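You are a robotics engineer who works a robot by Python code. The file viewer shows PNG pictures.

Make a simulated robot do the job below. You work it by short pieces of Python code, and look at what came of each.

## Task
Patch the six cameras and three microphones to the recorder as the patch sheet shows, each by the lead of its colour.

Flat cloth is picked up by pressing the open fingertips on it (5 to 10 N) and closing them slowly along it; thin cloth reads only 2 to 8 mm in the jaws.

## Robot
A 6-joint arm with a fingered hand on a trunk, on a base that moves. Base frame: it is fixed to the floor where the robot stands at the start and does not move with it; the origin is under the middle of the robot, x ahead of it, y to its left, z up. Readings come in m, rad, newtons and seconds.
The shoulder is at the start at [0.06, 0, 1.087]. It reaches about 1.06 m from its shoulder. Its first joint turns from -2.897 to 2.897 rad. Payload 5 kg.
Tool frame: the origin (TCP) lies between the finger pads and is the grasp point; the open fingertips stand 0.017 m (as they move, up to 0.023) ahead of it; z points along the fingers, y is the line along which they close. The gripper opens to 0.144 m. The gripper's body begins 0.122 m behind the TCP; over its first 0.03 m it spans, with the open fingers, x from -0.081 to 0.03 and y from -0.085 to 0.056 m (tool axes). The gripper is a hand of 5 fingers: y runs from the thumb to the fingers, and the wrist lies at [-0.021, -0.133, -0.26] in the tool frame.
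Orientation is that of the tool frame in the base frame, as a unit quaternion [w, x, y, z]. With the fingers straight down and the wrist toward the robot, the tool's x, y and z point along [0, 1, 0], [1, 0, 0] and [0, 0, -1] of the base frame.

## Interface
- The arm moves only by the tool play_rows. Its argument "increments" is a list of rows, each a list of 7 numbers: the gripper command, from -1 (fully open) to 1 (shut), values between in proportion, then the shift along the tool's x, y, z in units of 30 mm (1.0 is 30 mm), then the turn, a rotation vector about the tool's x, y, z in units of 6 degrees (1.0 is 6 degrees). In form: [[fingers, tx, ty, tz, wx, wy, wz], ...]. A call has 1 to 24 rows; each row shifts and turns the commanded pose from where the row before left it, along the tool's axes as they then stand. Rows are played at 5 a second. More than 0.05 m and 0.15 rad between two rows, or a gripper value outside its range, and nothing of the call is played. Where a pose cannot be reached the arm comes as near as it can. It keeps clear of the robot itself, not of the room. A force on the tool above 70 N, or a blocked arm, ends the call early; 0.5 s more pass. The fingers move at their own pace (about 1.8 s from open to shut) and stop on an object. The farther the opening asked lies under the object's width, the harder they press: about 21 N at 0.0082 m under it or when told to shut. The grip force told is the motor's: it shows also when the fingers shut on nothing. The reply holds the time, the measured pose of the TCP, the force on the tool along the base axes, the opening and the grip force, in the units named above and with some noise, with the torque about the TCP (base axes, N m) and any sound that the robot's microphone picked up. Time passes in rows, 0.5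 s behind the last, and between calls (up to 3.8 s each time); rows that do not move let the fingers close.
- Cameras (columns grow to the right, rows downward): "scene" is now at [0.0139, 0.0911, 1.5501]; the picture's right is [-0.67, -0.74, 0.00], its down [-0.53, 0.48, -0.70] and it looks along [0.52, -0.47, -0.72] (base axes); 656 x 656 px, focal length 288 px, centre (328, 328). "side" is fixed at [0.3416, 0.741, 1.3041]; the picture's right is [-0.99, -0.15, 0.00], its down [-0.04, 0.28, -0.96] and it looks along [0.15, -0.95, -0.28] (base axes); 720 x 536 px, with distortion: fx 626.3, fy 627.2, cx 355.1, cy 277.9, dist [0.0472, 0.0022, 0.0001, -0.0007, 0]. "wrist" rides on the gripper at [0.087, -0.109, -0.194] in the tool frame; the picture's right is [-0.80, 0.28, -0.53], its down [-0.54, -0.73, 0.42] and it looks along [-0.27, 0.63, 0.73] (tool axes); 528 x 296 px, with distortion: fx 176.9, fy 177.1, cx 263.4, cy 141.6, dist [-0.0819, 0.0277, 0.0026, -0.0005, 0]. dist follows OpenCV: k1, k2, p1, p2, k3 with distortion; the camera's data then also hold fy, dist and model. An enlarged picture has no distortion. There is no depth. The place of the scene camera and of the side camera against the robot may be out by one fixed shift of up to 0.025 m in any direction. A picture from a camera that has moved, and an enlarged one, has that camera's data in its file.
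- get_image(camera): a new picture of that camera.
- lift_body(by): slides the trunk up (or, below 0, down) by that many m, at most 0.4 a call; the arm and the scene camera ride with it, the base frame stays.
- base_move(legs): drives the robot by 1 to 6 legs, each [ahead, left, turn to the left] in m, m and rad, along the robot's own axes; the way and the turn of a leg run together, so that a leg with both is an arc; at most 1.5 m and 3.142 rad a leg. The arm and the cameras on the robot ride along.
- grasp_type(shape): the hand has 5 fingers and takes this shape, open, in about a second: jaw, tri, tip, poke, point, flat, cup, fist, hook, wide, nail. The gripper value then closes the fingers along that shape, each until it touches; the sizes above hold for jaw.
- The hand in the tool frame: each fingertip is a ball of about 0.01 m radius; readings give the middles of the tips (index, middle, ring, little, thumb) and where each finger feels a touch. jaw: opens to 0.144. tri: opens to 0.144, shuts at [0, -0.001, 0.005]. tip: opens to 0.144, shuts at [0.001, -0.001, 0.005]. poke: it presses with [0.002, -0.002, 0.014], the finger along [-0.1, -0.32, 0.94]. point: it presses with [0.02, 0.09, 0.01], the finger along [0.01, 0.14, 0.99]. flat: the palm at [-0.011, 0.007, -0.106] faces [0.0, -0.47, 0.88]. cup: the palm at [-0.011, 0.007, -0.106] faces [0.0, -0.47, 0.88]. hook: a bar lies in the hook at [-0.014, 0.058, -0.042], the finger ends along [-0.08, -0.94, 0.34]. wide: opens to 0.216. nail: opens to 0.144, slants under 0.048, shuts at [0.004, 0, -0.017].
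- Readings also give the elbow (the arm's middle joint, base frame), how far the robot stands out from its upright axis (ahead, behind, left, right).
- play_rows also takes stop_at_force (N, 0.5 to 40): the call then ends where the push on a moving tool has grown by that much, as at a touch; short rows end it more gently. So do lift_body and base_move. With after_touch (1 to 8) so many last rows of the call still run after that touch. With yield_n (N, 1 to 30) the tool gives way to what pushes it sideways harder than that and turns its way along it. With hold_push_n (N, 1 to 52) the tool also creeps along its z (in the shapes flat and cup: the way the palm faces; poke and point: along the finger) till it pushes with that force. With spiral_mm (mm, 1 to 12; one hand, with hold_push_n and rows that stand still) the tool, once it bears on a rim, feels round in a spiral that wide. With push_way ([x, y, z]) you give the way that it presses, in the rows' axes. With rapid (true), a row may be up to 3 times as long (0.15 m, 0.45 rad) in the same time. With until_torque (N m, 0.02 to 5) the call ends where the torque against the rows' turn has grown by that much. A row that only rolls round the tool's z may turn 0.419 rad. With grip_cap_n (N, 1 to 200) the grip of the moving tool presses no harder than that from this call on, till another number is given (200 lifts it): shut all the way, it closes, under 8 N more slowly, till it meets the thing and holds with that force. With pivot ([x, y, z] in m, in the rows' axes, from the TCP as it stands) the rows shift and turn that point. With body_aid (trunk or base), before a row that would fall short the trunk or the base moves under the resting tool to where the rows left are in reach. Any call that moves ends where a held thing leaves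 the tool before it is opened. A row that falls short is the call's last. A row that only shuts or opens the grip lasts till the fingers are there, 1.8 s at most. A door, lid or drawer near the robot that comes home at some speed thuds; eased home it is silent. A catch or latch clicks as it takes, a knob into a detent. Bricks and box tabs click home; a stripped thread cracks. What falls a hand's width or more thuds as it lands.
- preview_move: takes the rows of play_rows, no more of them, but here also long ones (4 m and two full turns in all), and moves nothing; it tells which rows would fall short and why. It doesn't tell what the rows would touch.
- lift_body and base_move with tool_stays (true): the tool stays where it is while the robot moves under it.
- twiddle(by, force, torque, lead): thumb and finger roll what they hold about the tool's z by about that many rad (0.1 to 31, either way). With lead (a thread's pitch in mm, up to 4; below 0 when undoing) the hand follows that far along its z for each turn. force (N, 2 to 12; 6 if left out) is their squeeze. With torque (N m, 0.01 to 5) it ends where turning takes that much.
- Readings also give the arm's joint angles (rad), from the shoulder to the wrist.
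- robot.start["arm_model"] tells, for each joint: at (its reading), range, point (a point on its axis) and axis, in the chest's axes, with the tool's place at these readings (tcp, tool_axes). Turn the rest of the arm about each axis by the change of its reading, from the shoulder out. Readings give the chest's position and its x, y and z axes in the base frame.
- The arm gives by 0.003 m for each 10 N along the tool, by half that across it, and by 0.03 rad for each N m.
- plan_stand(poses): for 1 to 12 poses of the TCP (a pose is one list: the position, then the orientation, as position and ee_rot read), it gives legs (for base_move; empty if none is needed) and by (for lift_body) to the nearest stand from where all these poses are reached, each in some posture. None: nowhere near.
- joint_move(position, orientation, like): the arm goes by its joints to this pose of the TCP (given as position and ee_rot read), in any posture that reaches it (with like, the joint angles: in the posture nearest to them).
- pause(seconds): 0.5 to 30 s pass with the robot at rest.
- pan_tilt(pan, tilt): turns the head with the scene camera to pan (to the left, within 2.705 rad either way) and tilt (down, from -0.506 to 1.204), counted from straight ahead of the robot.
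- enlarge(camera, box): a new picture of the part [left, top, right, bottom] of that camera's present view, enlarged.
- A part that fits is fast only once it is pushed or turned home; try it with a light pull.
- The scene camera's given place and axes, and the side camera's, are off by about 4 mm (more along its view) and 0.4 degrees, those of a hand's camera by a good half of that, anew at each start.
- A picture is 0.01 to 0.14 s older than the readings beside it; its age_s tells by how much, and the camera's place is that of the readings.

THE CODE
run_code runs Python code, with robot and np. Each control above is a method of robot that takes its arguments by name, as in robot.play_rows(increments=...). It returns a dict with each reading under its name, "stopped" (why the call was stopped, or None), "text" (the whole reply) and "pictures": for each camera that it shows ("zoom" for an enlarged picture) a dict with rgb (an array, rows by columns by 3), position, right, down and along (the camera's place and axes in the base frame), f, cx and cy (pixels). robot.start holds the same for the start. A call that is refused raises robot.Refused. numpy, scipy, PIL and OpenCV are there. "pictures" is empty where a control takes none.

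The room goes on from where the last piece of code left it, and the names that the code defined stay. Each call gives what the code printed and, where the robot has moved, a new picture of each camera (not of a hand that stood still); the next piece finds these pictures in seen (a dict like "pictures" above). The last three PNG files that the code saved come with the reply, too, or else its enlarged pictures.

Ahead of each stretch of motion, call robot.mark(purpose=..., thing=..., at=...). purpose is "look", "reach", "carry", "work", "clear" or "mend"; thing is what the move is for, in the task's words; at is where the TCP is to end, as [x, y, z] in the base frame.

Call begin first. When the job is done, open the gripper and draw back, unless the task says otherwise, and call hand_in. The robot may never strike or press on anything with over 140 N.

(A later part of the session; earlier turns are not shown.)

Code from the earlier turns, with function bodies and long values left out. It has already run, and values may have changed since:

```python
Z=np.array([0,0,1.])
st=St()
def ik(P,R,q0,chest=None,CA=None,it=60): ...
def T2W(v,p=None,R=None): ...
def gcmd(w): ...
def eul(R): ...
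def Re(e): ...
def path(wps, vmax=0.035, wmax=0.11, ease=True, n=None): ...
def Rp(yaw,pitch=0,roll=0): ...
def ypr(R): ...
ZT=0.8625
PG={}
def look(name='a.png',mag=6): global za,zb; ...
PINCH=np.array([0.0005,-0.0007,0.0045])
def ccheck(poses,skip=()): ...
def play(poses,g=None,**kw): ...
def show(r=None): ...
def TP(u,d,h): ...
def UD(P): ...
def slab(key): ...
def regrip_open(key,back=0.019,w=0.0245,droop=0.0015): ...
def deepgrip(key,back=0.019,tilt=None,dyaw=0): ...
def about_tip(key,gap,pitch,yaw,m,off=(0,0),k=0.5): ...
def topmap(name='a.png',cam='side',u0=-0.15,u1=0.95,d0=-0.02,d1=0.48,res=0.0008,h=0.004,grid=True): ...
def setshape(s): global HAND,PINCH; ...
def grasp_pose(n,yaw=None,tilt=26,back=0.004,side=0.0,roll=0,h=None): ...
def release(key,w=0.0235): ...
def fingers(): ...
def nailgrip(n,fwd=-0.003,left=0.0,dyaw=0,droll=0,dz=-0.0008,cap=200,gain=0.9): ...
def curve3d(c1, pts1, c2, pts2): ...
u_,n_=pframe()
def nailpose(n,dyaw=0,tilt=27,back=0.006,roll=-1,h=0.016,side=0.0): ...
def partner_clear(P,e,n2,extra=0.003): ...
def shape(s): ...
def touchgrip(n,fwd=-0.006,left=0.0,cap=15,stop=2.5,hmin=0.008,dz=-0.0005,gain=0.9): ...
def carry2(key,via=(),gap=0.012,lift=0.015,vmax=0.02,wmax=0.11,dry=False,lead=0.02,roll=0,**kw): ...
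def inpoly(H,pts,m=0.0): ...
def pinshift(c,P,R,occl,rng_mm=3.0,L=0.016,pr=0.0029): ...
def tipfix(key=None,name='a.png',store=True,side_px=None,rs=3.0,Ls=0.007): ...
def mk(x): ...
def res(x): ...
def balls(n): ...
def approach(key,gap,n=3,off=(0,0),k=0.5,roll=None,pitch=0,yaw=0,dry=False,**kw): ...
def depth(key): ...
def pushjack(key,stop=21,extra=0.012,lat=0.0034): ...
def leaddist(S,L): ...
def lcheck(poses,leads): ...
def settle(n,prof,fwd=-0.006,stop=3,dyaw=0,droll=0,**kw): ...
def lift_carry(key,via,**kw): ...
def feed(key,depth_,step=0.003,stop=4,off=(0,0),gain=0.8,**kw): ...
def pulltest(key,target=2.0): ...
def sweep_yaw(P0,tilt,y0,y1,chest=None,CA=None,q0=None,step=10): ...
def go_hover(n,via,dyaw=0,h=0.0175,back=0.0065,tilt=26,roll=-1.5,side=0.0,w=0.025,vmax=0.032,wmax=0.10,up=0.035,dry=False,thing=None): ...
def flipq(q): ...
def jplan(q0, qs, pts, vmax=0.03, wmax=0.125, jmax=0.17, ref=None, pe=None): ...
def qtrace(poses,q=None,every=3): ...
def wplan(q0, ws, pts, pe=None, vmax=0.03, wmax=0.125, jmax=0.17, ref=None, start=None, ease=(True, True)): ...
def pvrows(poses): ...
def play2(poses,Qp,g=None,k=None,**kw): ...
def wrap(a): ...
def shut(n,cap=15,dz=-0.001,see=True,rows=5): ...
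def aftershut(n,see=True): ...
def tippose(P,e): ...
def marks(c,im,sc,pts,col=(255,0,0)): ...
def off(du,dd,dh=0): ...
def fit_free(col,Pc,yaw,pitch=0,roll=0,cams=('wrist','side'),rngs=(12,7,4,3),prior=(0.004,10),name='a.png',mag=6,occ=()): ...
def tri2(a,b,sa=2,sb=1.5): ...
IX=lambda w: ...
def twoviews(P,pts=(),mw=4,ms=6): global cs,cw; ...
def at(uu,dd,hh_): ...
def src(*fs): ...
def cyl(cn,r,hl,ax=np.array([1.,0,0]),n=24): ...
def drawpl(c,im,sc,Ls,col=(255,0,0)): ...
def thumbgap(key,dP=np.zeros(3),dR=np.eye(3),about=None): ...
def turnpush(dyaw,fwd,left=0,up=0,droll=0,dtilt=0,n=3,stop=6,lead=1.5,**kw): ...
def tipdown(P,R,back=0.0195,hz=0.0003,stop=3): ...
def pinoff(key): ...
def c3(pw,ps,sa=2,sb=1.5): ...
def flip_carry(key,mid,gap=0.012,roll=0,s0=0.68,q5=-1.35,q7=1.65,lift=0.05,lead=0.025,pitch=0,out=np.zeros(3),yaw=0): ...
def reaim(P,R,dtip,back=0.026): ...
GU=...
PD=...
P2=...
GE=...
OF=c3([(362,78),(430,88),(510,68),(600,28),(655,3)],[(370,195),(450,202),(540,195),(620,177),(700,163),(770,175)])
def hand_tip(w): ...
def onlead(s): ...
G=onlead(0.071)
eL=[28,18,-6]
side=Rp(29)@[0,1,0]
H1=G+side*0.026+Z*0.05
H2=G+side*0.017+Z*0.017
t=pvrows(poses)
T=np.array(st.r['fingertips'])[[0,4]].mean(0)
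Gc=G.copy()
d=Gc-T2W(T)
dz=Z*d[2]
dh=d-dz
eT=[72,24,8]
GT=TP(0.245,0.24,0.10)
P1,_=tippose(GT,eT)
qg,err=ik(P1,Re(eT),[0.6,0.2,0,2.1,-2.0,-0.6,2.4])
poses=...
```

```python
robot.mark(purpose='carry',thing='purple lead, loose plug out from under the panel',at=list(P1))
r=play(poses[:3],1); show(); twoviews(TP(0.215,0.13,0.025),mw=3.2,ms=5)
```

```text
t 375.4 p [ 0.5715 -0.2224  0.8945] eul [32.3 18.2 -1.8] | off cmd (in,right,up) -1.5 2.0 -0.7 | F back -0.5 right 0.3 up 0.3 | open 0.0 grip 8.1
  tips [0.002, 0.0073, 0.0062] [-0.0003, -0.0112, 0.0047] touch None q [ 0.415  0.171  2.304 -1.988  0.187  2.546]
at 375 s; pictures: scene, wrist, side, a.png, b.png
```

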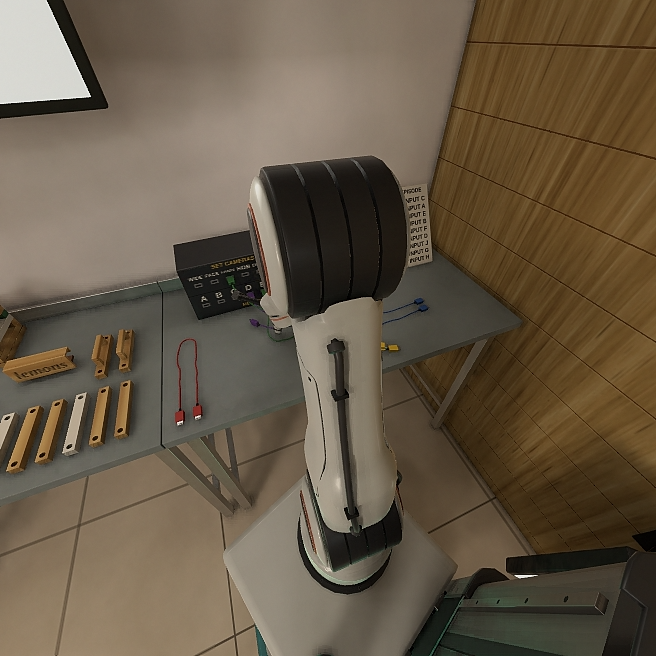

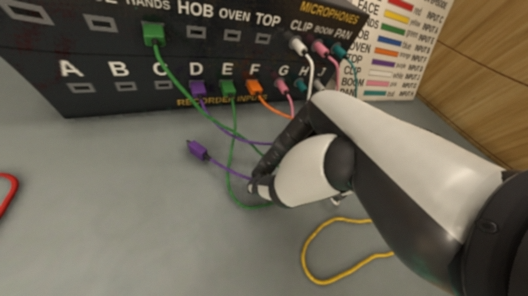

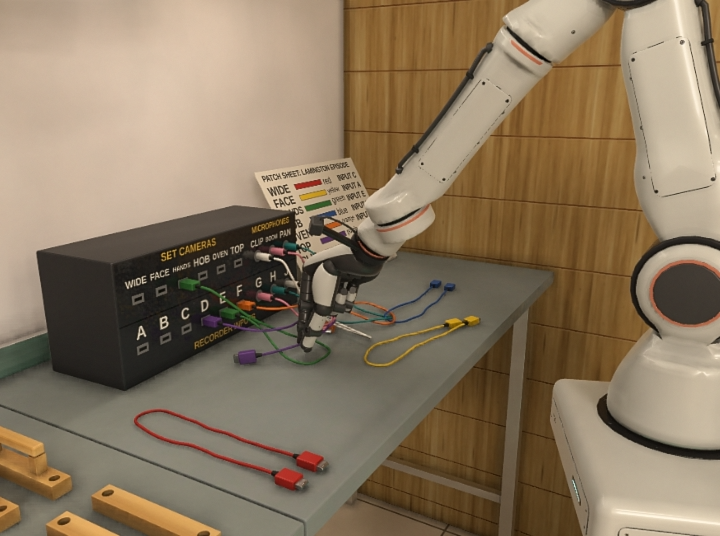

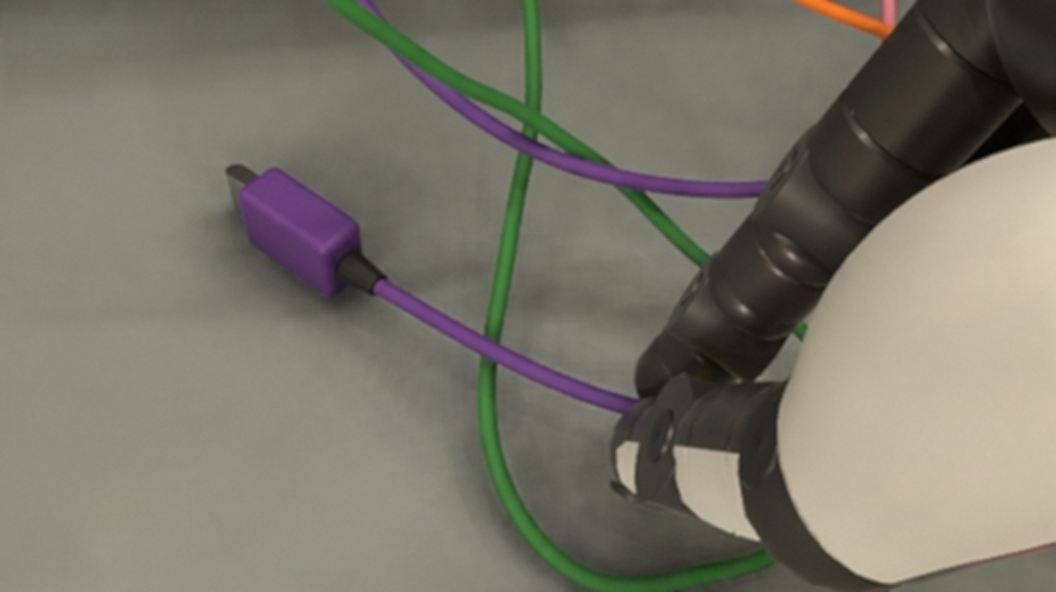

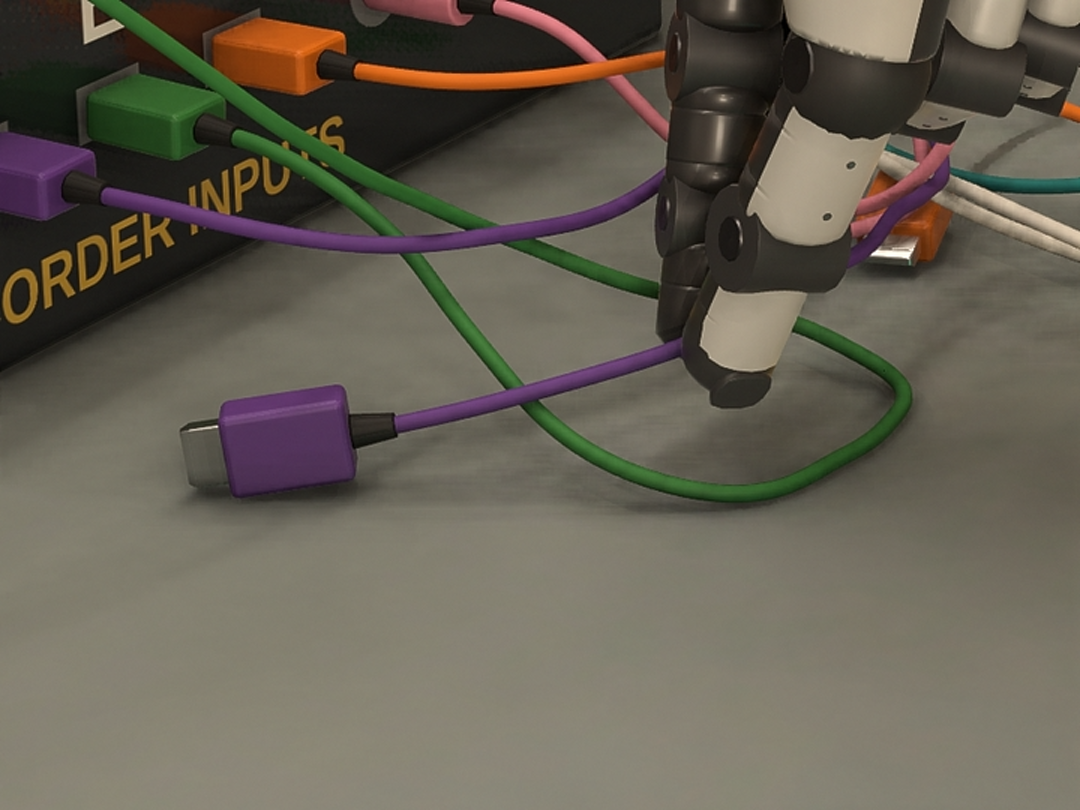

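```python
eT=[76,22,26]; GT=TP(0.245,0.238,0.026); P1,_=tippose(GT,eT); qg,err=ik(P1,Re(eT),[0.7,0.5,0,1.8,-2.3,-1.0,2.6]); print(qg.round(2),err)
poses,Qp=wplan(st.q.copy(),[(0.2,(-1.98,0,2.53)),(1,qg[4:7])],[(0.3,TP(0.241,0.205,0.048)),(0.65,TP(0.245,0.232,0.046)),(1.0,GT)],pe=(P1,Re(eT)),vmax=0.016,wmax=0.1)
ccheck(poses); _=qtrace(poses,every=2); print(pvrows(poses))
```

```text
[ 0.68  0.45  0.    1.82 -2.31 -1.09  2.69] 3.857568940704931e-06
rows 14, box 125 mm (row 0, ball 13), plugs 87 mm (row 0, ball 13), table 4, joint step 0.16, ik err 0.0001, q [ 0.68  0.45  0.    1.82 -2.31 -1.09  2.69]
0 [0.235 0.175 0.039] [32. 19. -1.] [ 0.42  0.15  2.31 -1.96  0.17  2.53]
2 [0.241 0.198 0.051] [37. 20.  2.] [ 0.52  0.09  2.34 -1.97 -0.03  2.52]
4 [0.246 0.222 0.051] [44. 22.  7.] [ 0.65  0.1   2.3  -2.02 -0.33  2.55]
6 [0.248 0.232 0.05 ] [52. 23. 12.] [ 0.71  0.16  2.21 -2.09 -0.57  2.58]
8 [0.247 0.234 0.044] [60. 23. 17.] [ 0.73  0.26  2.08 -2.17 -0.77  2.62]
10 [0.247 0.235 0.037] [68. 23. 21.] [ 0.72  0.36  1.95 -2.24 -0.93  2.65]
12 [0.247 0.235 0.03 ] [75. 22. 25.] [ 0.69  0.44  1.84 -2.3  -1.06  2.68]
13 [0.247 0.235 0.029] [76. 22. 26.] [ 0.68  0.45  1.82 -2.31 -1.09  2.69]
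every row is in reach
at 375 s; pictures: scene, wrist, side
```

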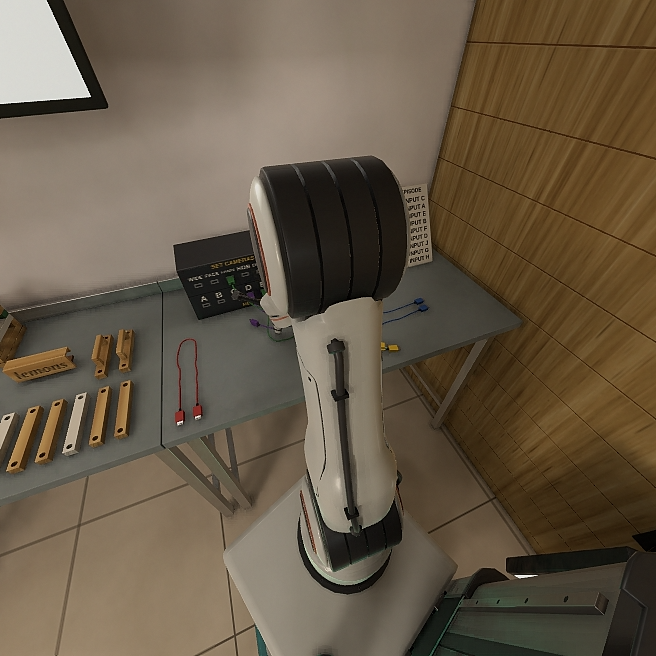

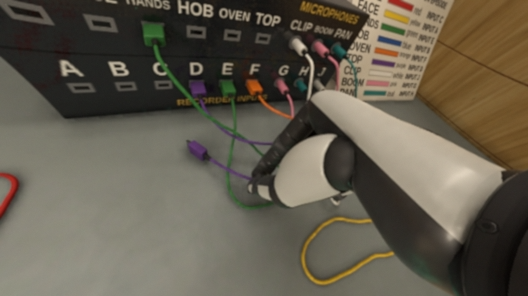

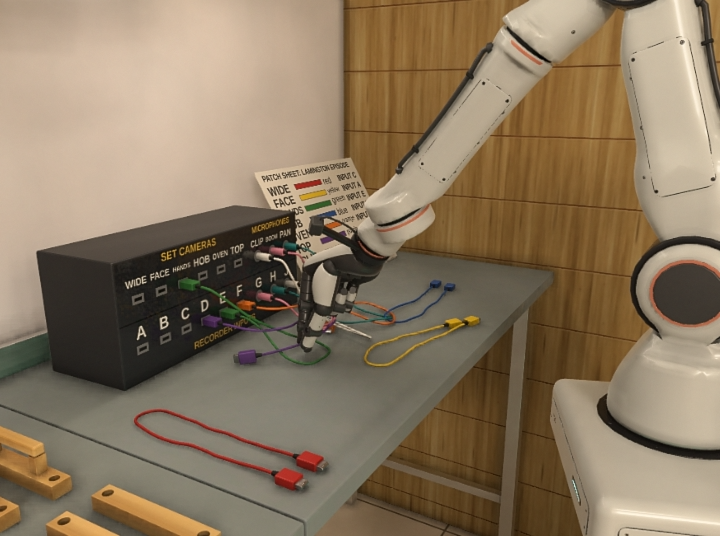

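```python
GT=TP(0.245,0.24,0.033); P1,_=tippose(GT,eT); qg,err=ik(P1,Re(eT),qg)
poses,Qp=wplan(st.q.copy(),[(0.2,(-1.98,0,2.53)),(1,qg[4:7])],[(0.3,TP(0.241,0.205,0.05)),(0.65,TP(0.245,0.234,0.05)),(1.0,GT)],pe=(P1,Re(eT)),vmax=0.016,wmax=0.1)
ccheck(poses); robot.mark(purpose='carry',thing='purple lead, loose plug onto the free table',at=list(P1))
r=play2(poses,Qp,1); twoviews(TP(0.19,0.23,0.02),mw=3.2,ms=4.5)
```

```text
rows 14, box 125 mm (row 0, ball 13), plugs 87 mm (row 0, ball 13), table 11, joint step 0.16, ik err 0.0001, q [ 0.69  0.44  0.    1.82 -2.31 -1.1   2.7 ]
after row 14 q [ 0.7   0.45  1.81 -2.3  -1.11  2.69] off plan 0.01 None
t 378.7 p [ 0.5023 -0.2157  0.8965] eul [76.8 22.1 26. ] | off cmd (in,right,up) -1.7 4.8 0.5 | F back -0.6 right 0.4 up 0.1 | open 0.0 grip 7.9
  tips [0.002, 0.0073, 0.0062] [0.0005, -0.0107, 0.0057] touch None q [ 0.695  0.447  1.812 -2.304 -1.112  2.686]
at 379 s; pictures: scene, wrist, side, a.png, b.png
```

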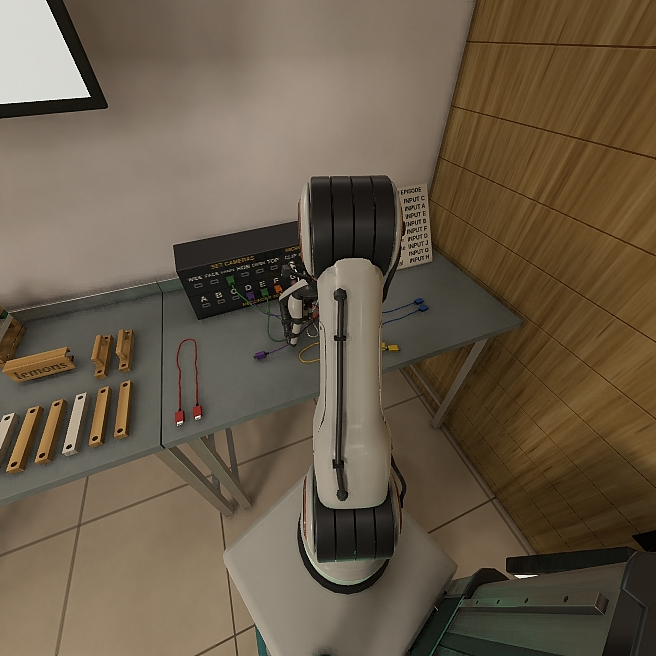

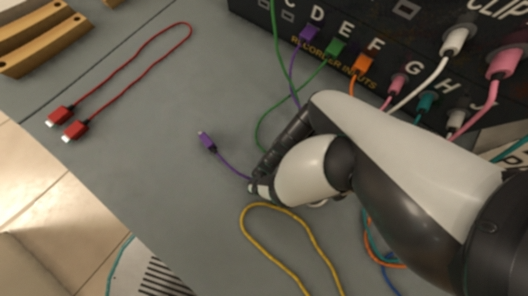

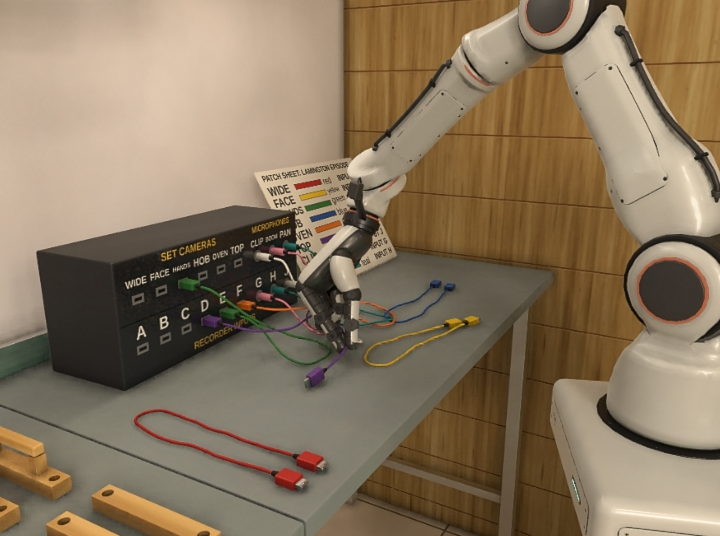

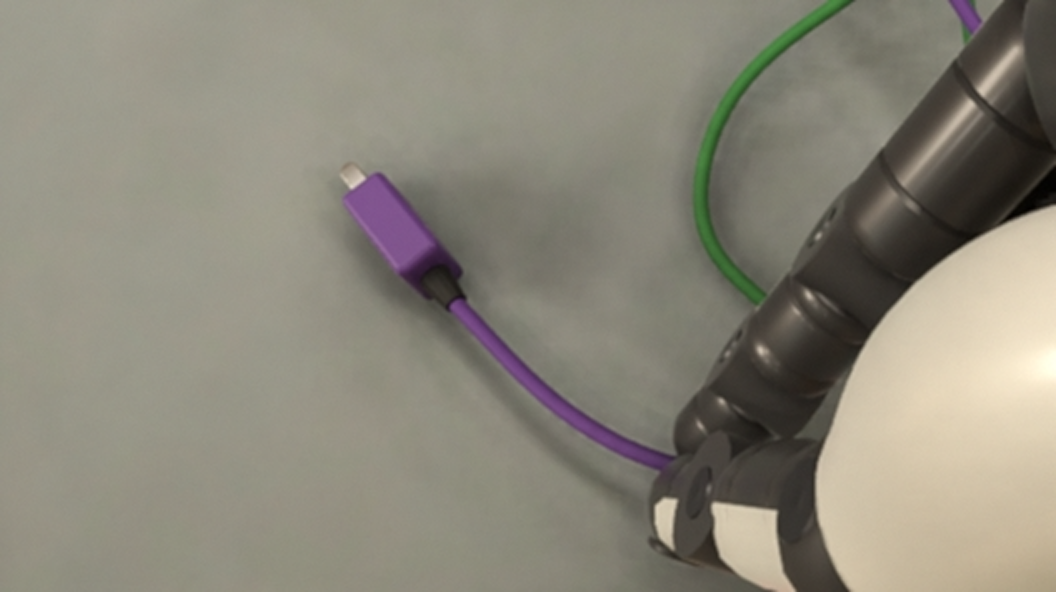

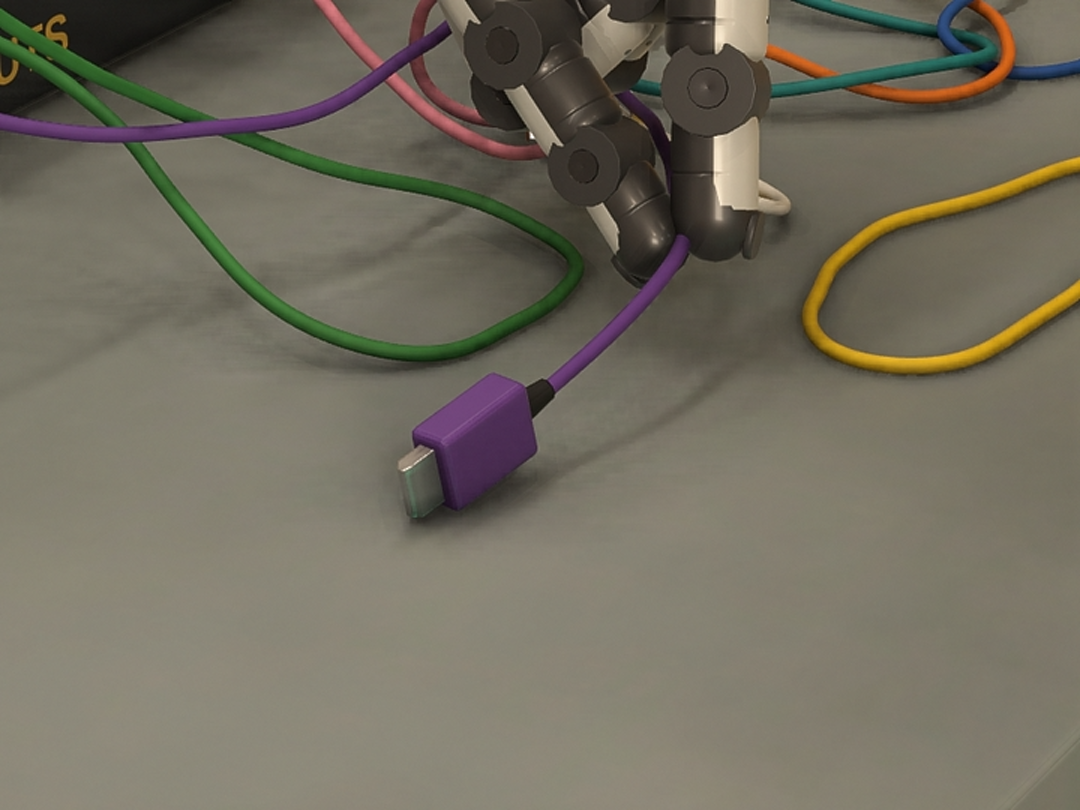

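```python
robot.mark(purpose='clear',thing='purple lead',at=list(st.p+Z*0.04))
r=play([(st.cp,st.cR)],gcmd(0.016))
e0=eul(st.cR); pin=st.cp+st.cR@PINCH
poses=path([tippose(pin+Z*0.025-u_*0.008,[76,22,18]),tippose(pin+Z*0.05-u_*0.035+n_*0.0,[72,24,6])],vmax=0.025,wmax=0.1); ccheck(poses); r=play(poses); show()
twoviews(TP(0.17,0.22,0.012),mw=4,ms=5)
```

```text
rows 6, box 143 mm (row 0, ball 16), plugs 110 mm (row 0, ball 29), table 18, joint step 0.10, ik err 0.0000, q [ 0.71  0.12  0.    2.18 -1.96 -0.79  2.33]
t 381.5 p [ 0.5124 -0.1804  0.9464] eul [73.  23.8  6. ] | off cmd (in,right,up) -2.1 2.6 -0.1 | F back 1.0 right -0.2 up -1.0 | open 0.0151 grip 0.1
  tips [0.0007, 0.0183, 0.0056] [-0.0002, -0.0194, 0.0044] touch None q [ 0.717  0.126  2.175 -1.965 -0.806  2.323]
at 381 s; pictures: scene, wrist, side, a.png, b.png
```

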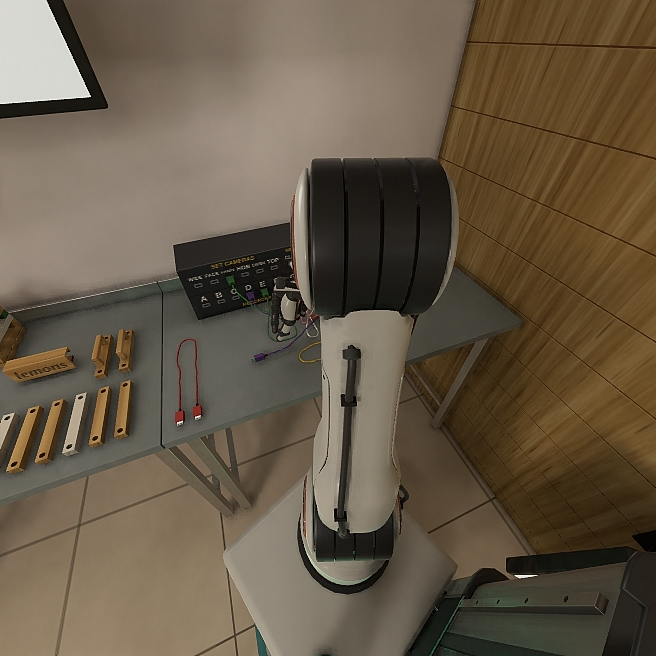

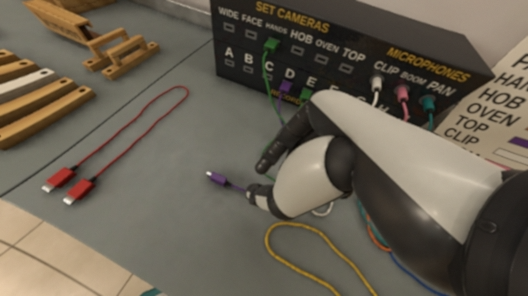

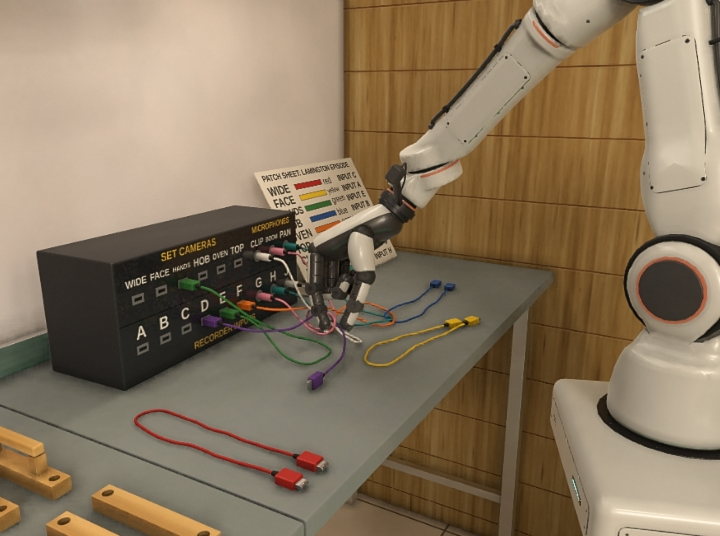

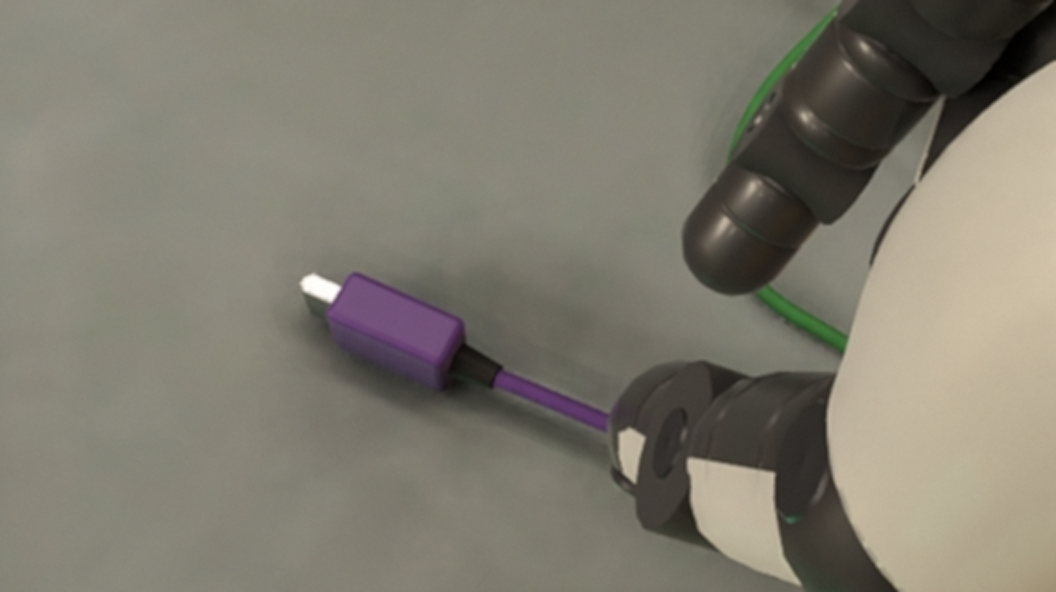

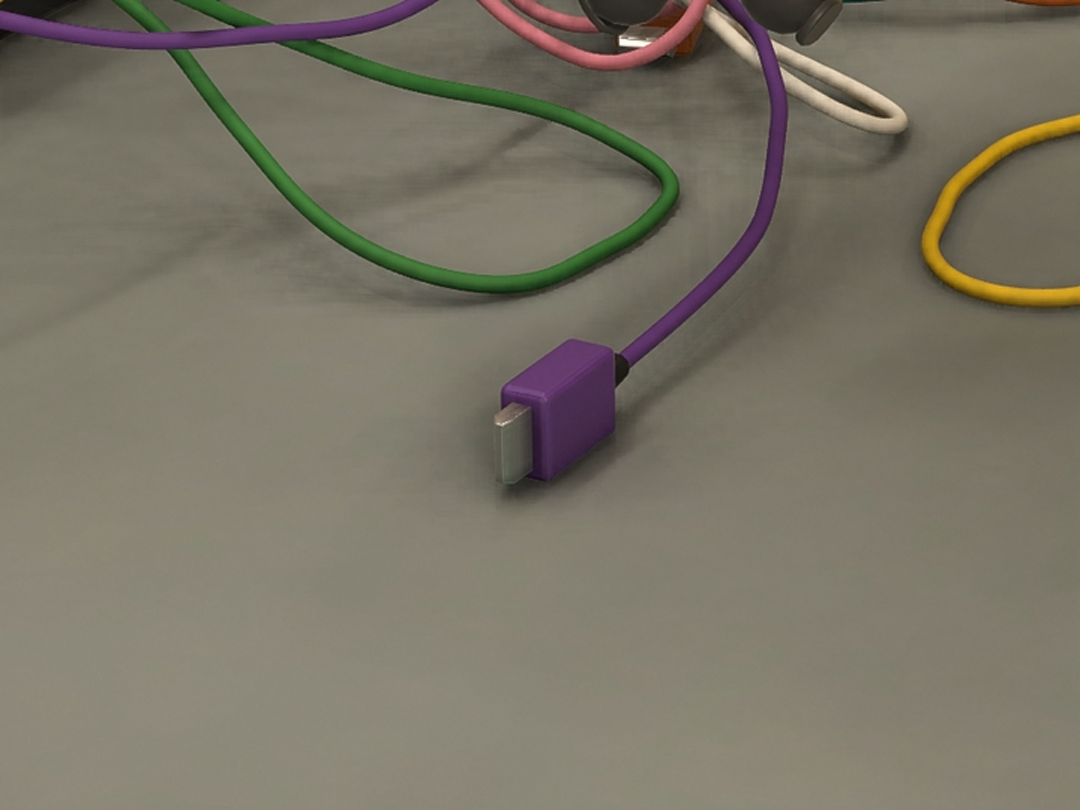

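```python
g=tri2((395,330),(560,408)); print(UD(g))
Pc,Rw=fit_free('purple',g,75,0,90,prior=(0.005,10),rngs=(14,9,5,3,3),name='c.png'); PP=(Pc,Rw); yP=ypr(Rw)[0]
shape('nail'); show()
Rf=Rp(yP); PG['purple2']=[np.r_[(Pc+Rf@[0,-0.016,0])[:2],ZT+0.0057],yP]
Pn,en=nailpose('purple2',dyaw=-1,h=0.020,back=0.005,tilt=26,roll=-1.5,side=0.017); Rn=Re(en); Pe,_=nailpose('purple2',dyaw=-1,h=0.020,back=0.005,tilt=26,roll=-1.5,side=-0.003)
poses=path([(Pn+Z*0.045,en),(Pn+Z*0.012,en),(Pn,en)],vmax=0.014,wmax=0.08); ccheck(poses); _=qtrace(poses,every=2); print(pvrows(poses))
```

```text
[0.1485 0.2437 0.0104]
purple centre [0.1496 0.243  0.0095] ypr [71.3  0.9 89.6] [86, 78] 0.05
t 382.4 p [ 0.5121 -0.1803  0.9463] eul [73.  24.   6.1] | off cmd (in,right,up) -2.4 2.6 -0.2 | F back 0.3 right -0.3 up -0.4 | open 0.1375 grip 0.0
  tips [-0.0003, 0.0796, 0.0038] [0.0001, -0.0805, 0.0045] touch None q [ 0.719  0.127  2.175 -1.965 -0.81   2.325]
rows 11, box 158 mm (row 0, ball 14), plugs 128 mm (row 10, ball 14), table 10, joint step 0.12, ik err 0.0000, q [ 0.58  0.23  0.    2.4  -1.19 -0.6   1.55]
0 [0.207 0.239 0.086] [72. 24.  5.] [ 0.7   0.11  2.2  -1.94 -0.77  2.31]
2 [0.183 0.241 0.08 ] [71. 25.  3.] [ 0.65  0.08  2.28 -1.81 -0.69  2.19]
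4 [0.16  0.242 0.067] [71. 26. -0.] [ 0.6   0.07  2.36 -1.6  -0.61  1.99]
6 [0.15  0.243 0.043] [70. 26. -1.] [ 0.58  0.12  2.4  -1.4  -0.58  1.78]
8 [0.15  0.243 0.016] [70. 26. -1.] [ 0.58  0.19  2.4  -1.25 -0.59  1.62]
10 [0.15  0.243 0.003] [70. 26. -1.] [ 0.58  0.23  2.4  -1.19 -0.6   1.55]
10 [0.15  0.243 0.003] [70. 26. -1.] [ 0.58  0.23  2.4  -1.19 -0.6   1.55]
every row is in reach
at 382 s; pictures: scene, wrist, side, c.png
```

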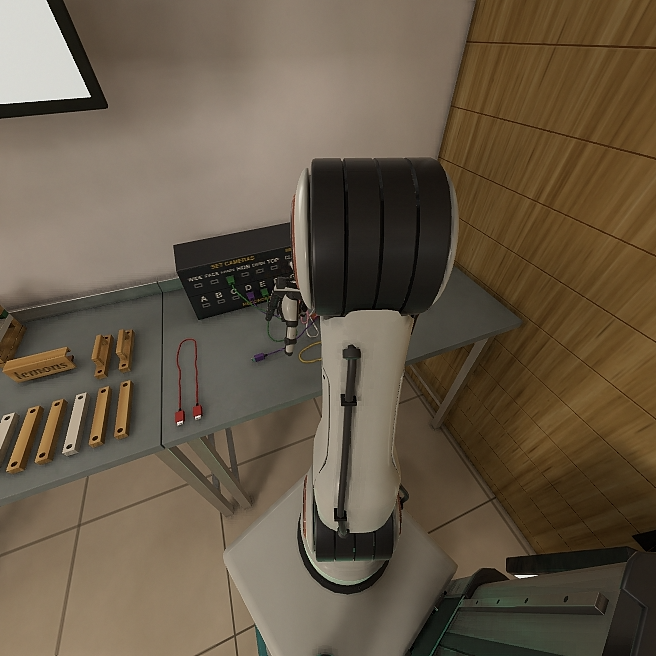

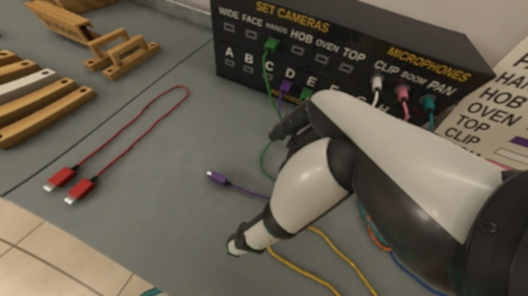

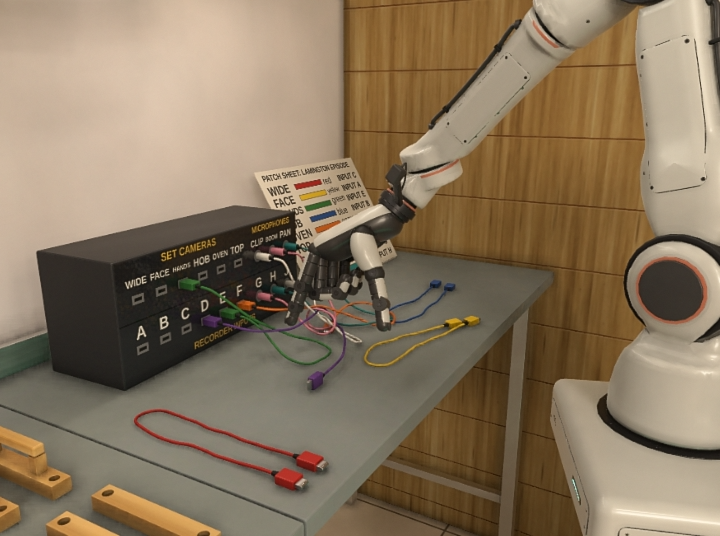

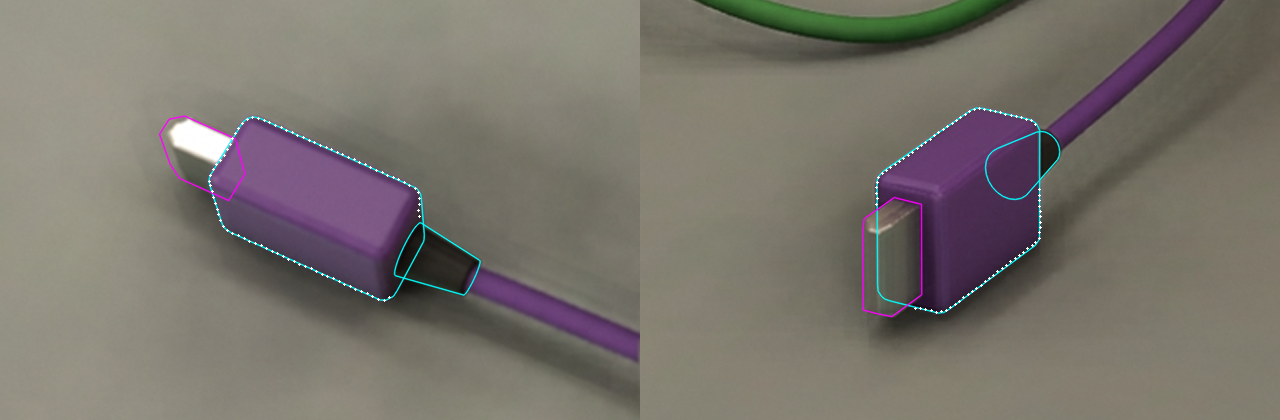

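```python
poses=path([(Pn+Z*0.05,en)],n=12)+[(Pn+Z*h_,Rn) for h_ in (0.044,0.036,0.027,0.018,0.010,0.004,0.001,0.0)]
robot.mark(purpose='reach',thing='purple lead, loose plug',at=list(Pn))
r=play(poses,gcmd(0.028)); show()
for i in (0,4): X=T2W(st.r['fingertips'][i]); print((Rf.T@(X-Pc)*1000).round(1),X[2]-ZT)
twoviews(Pc,mw=5,ms=6)
```

```text
t 386.9 p [ 0.5285 -0.1207  0.8617] eul [71.4 25.6 -1. ] | off cmd (in,right,up) -2.2 3.2 -1.4 | F back -0.2 right 1.0 up -0.6 | open 0.0264 grip 0.1
  tips [0.0036, 0.0243, -0.0167] [0.003, -0.0256, -0.0168] touch None q [ 0.597  0.227  2.393 -1.244 -0.607  1.585]
[ -7.6 -21.8   9.5] 0.01902882069295475
[-7.8 28.   8.6] 0.018046075134661055
at 387 s; pictures: scene, wrist, side, a.png, b.png
```

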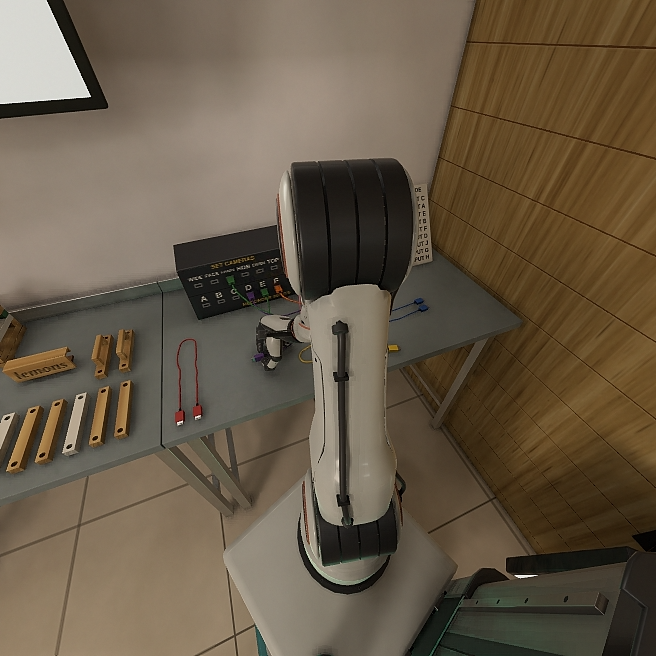

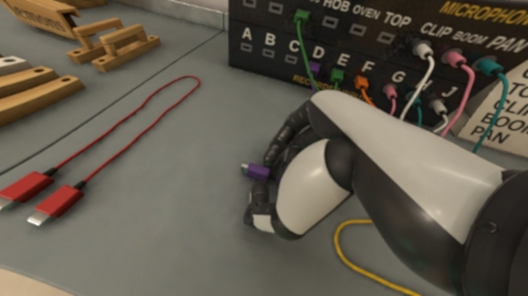

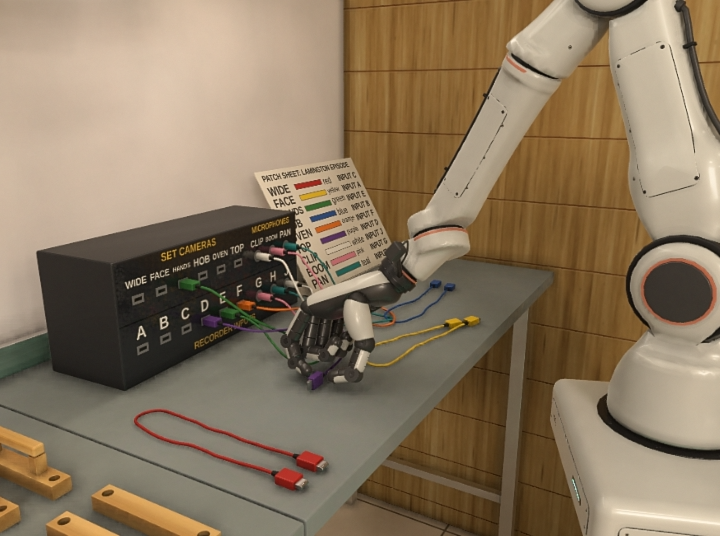

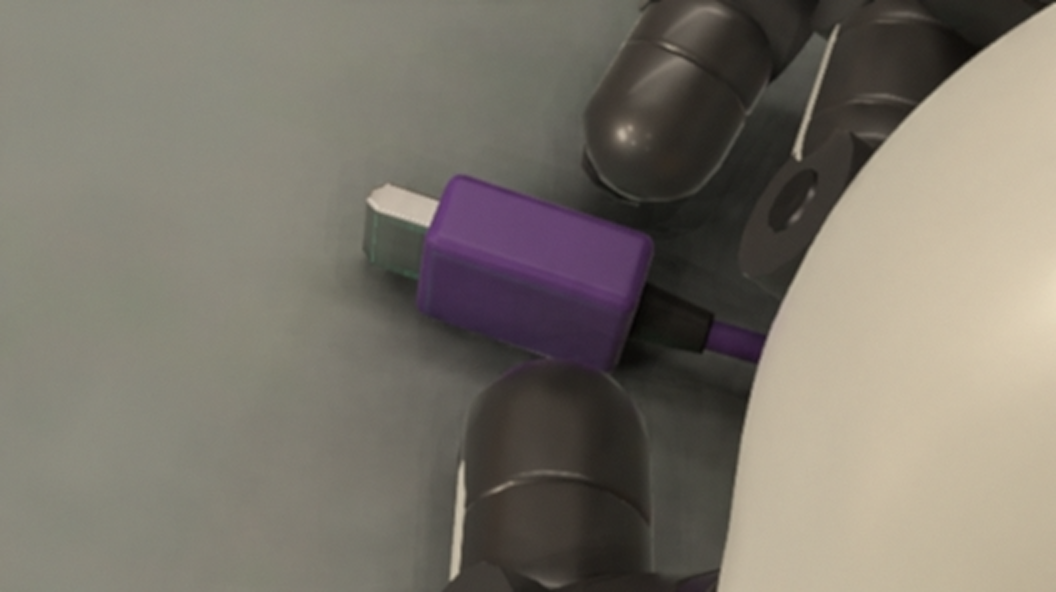

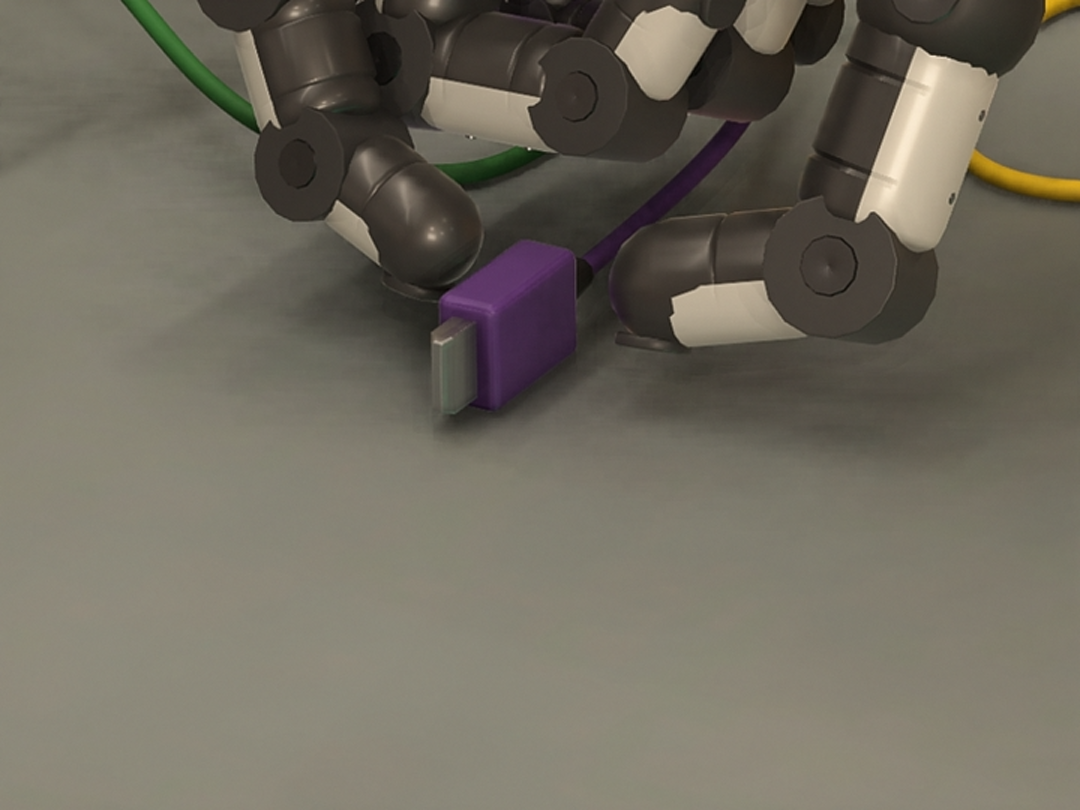

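```python
robot.mark(purpose='work',thing='purple plug, tip it flat for the grip',at=list(st.p+Rf@[0.003,-0.025,0.009]))
p0=st.cp.copy()
poses=[(p0+Rf@np.array(v)/1000,st.cR) for v in ([2,-4,6],[4,-10,9],[4,-15,9],[4,-19,9],[4,-23,9],[4,-26,9])]
r=play(poses,stop_at_force=4); show()
for i in (0,4): X=T2W(st.r['fingertips'][i]); print((Rf.T@(X-Pc)*1000).round(1),X[2]-ZT)
twoviews(Pc+Rf@[0,-0.012,0],mw=5,ms=6)
```

```text
t 388.8 p [ 0.5529 -0.1257  0.872 ] eul [71.4 25.6 -1. ] | off cmd (in,right,up) -3.4 4.1 -0.1 | F back -0.8 right -0.2 up -0.2 | open 0.0264 grip 0.0
  tips [0.0036, 0.0243, -0.0167] [0.003, -0.0256, -0.0168] touch None q [ 0.569  0.248  2.323 -1.311 -0.583  1.674]
[ -4.5 -46.6  19.8] 0.029328820692954727
[-4.7  3.3 18.9] 0.02834607513466103
at 389 s; pictures: scene, wrist, side, a.png, b.png
```

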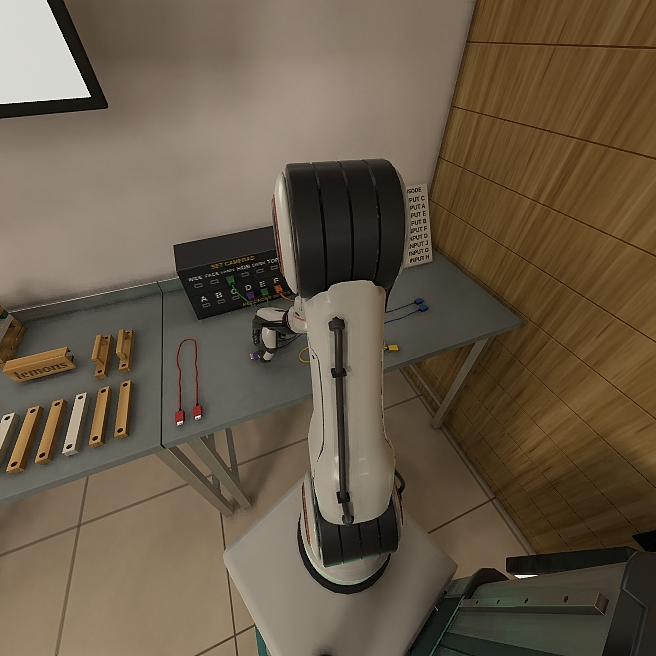

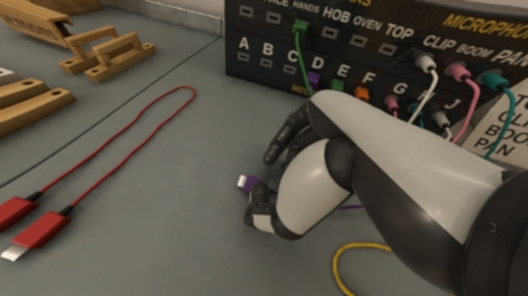

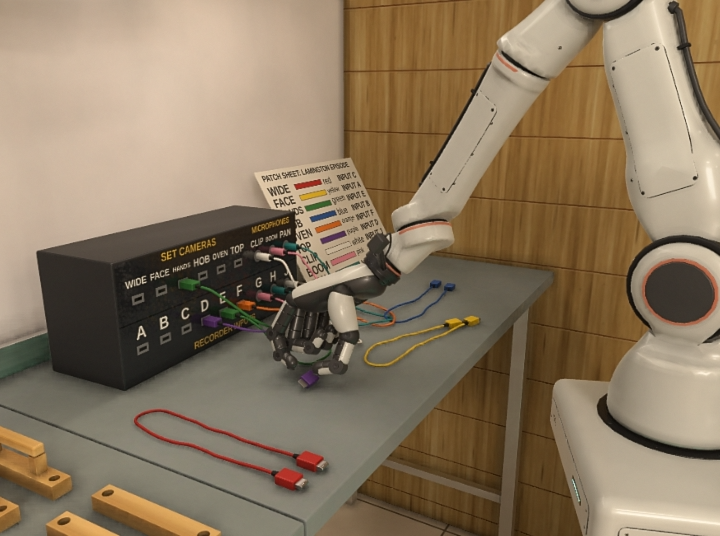

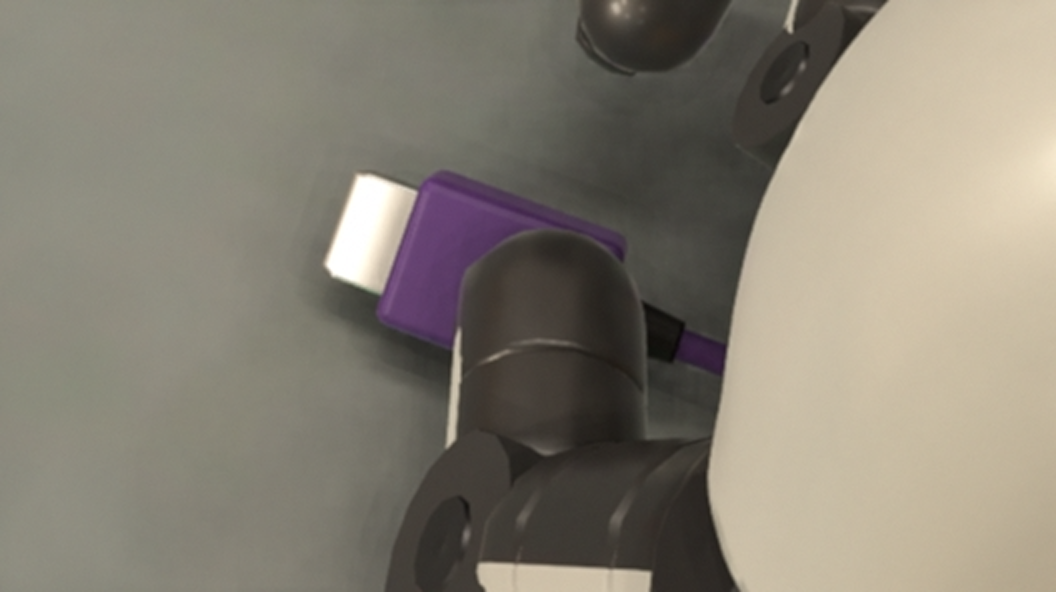

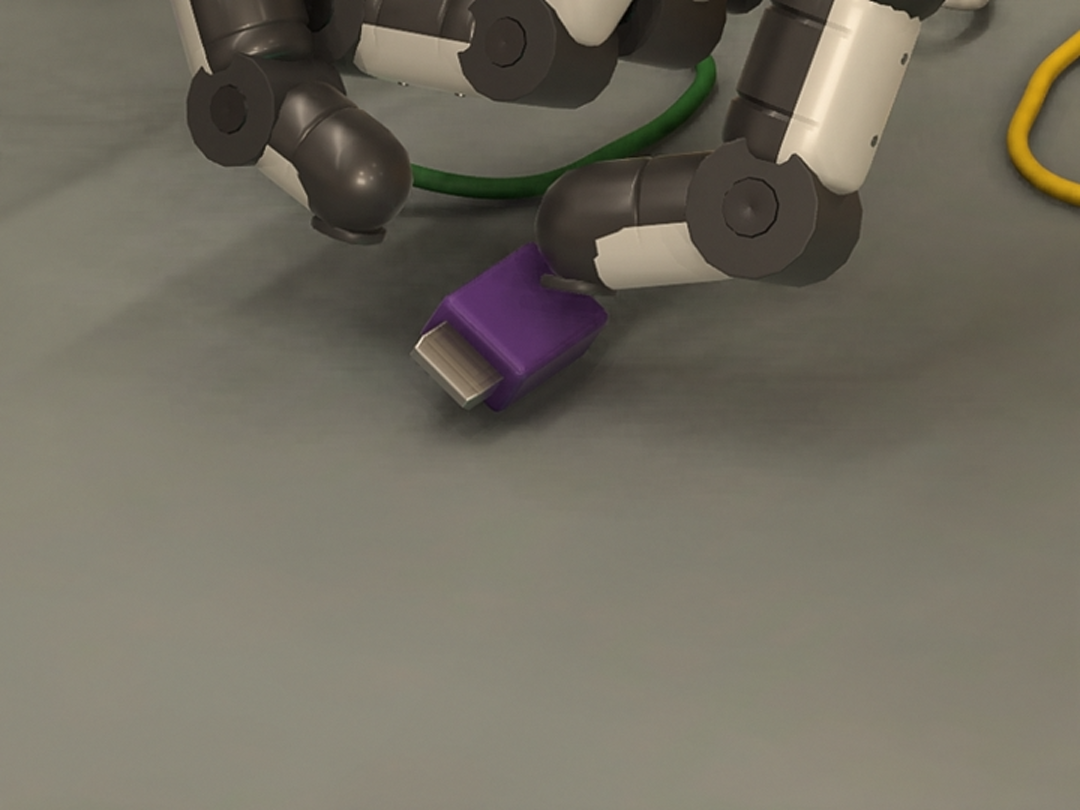

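```python
p0=st.cp.copy()
poses=[(p0+Rf@np.array(v)/1000,st.cR) for v in ([0.5,-4,-0.3],[1,-8,-1],[1,-11,-2.2],[1,-12.5,-3.8])]
r=play(poses,stop_at_force=3); show()
for i in (0,4): X=T2W(st.r['fingertips'][i]); print((Rf.T@(X-Pc)*1000).round(1),X[2]-ZT)
twoviews(Pc+Rf@[0,-0.012,0],mw=5,ms=6)
```

```text
t 391.6 p [ 0.5657 -0.1277  0.8667] eul [71.3 25.7 -0.9] | off cmd (in,right,up) -3.2 2.9 -1.6 | F back 0.8 right 0.5 up 1.1 | open 0.0263 grip 0.1
  tips [0.0036, 0.0243, -0.0167] [0.003, -0.0256, -0.0168] touch [None, None, None, None, [-0.0031, -0.0168, -0.0059]] q [ 0.559  0.284  2.286 -1.309 -0.576  1.677]
[ -2.3 -59.4  14.5] 0.023986091108449625
[-2.6 -9.5 13.6] 0.023082047062883526
at 392 s; pictures: scene, wrist, side, a.png, b.png
```

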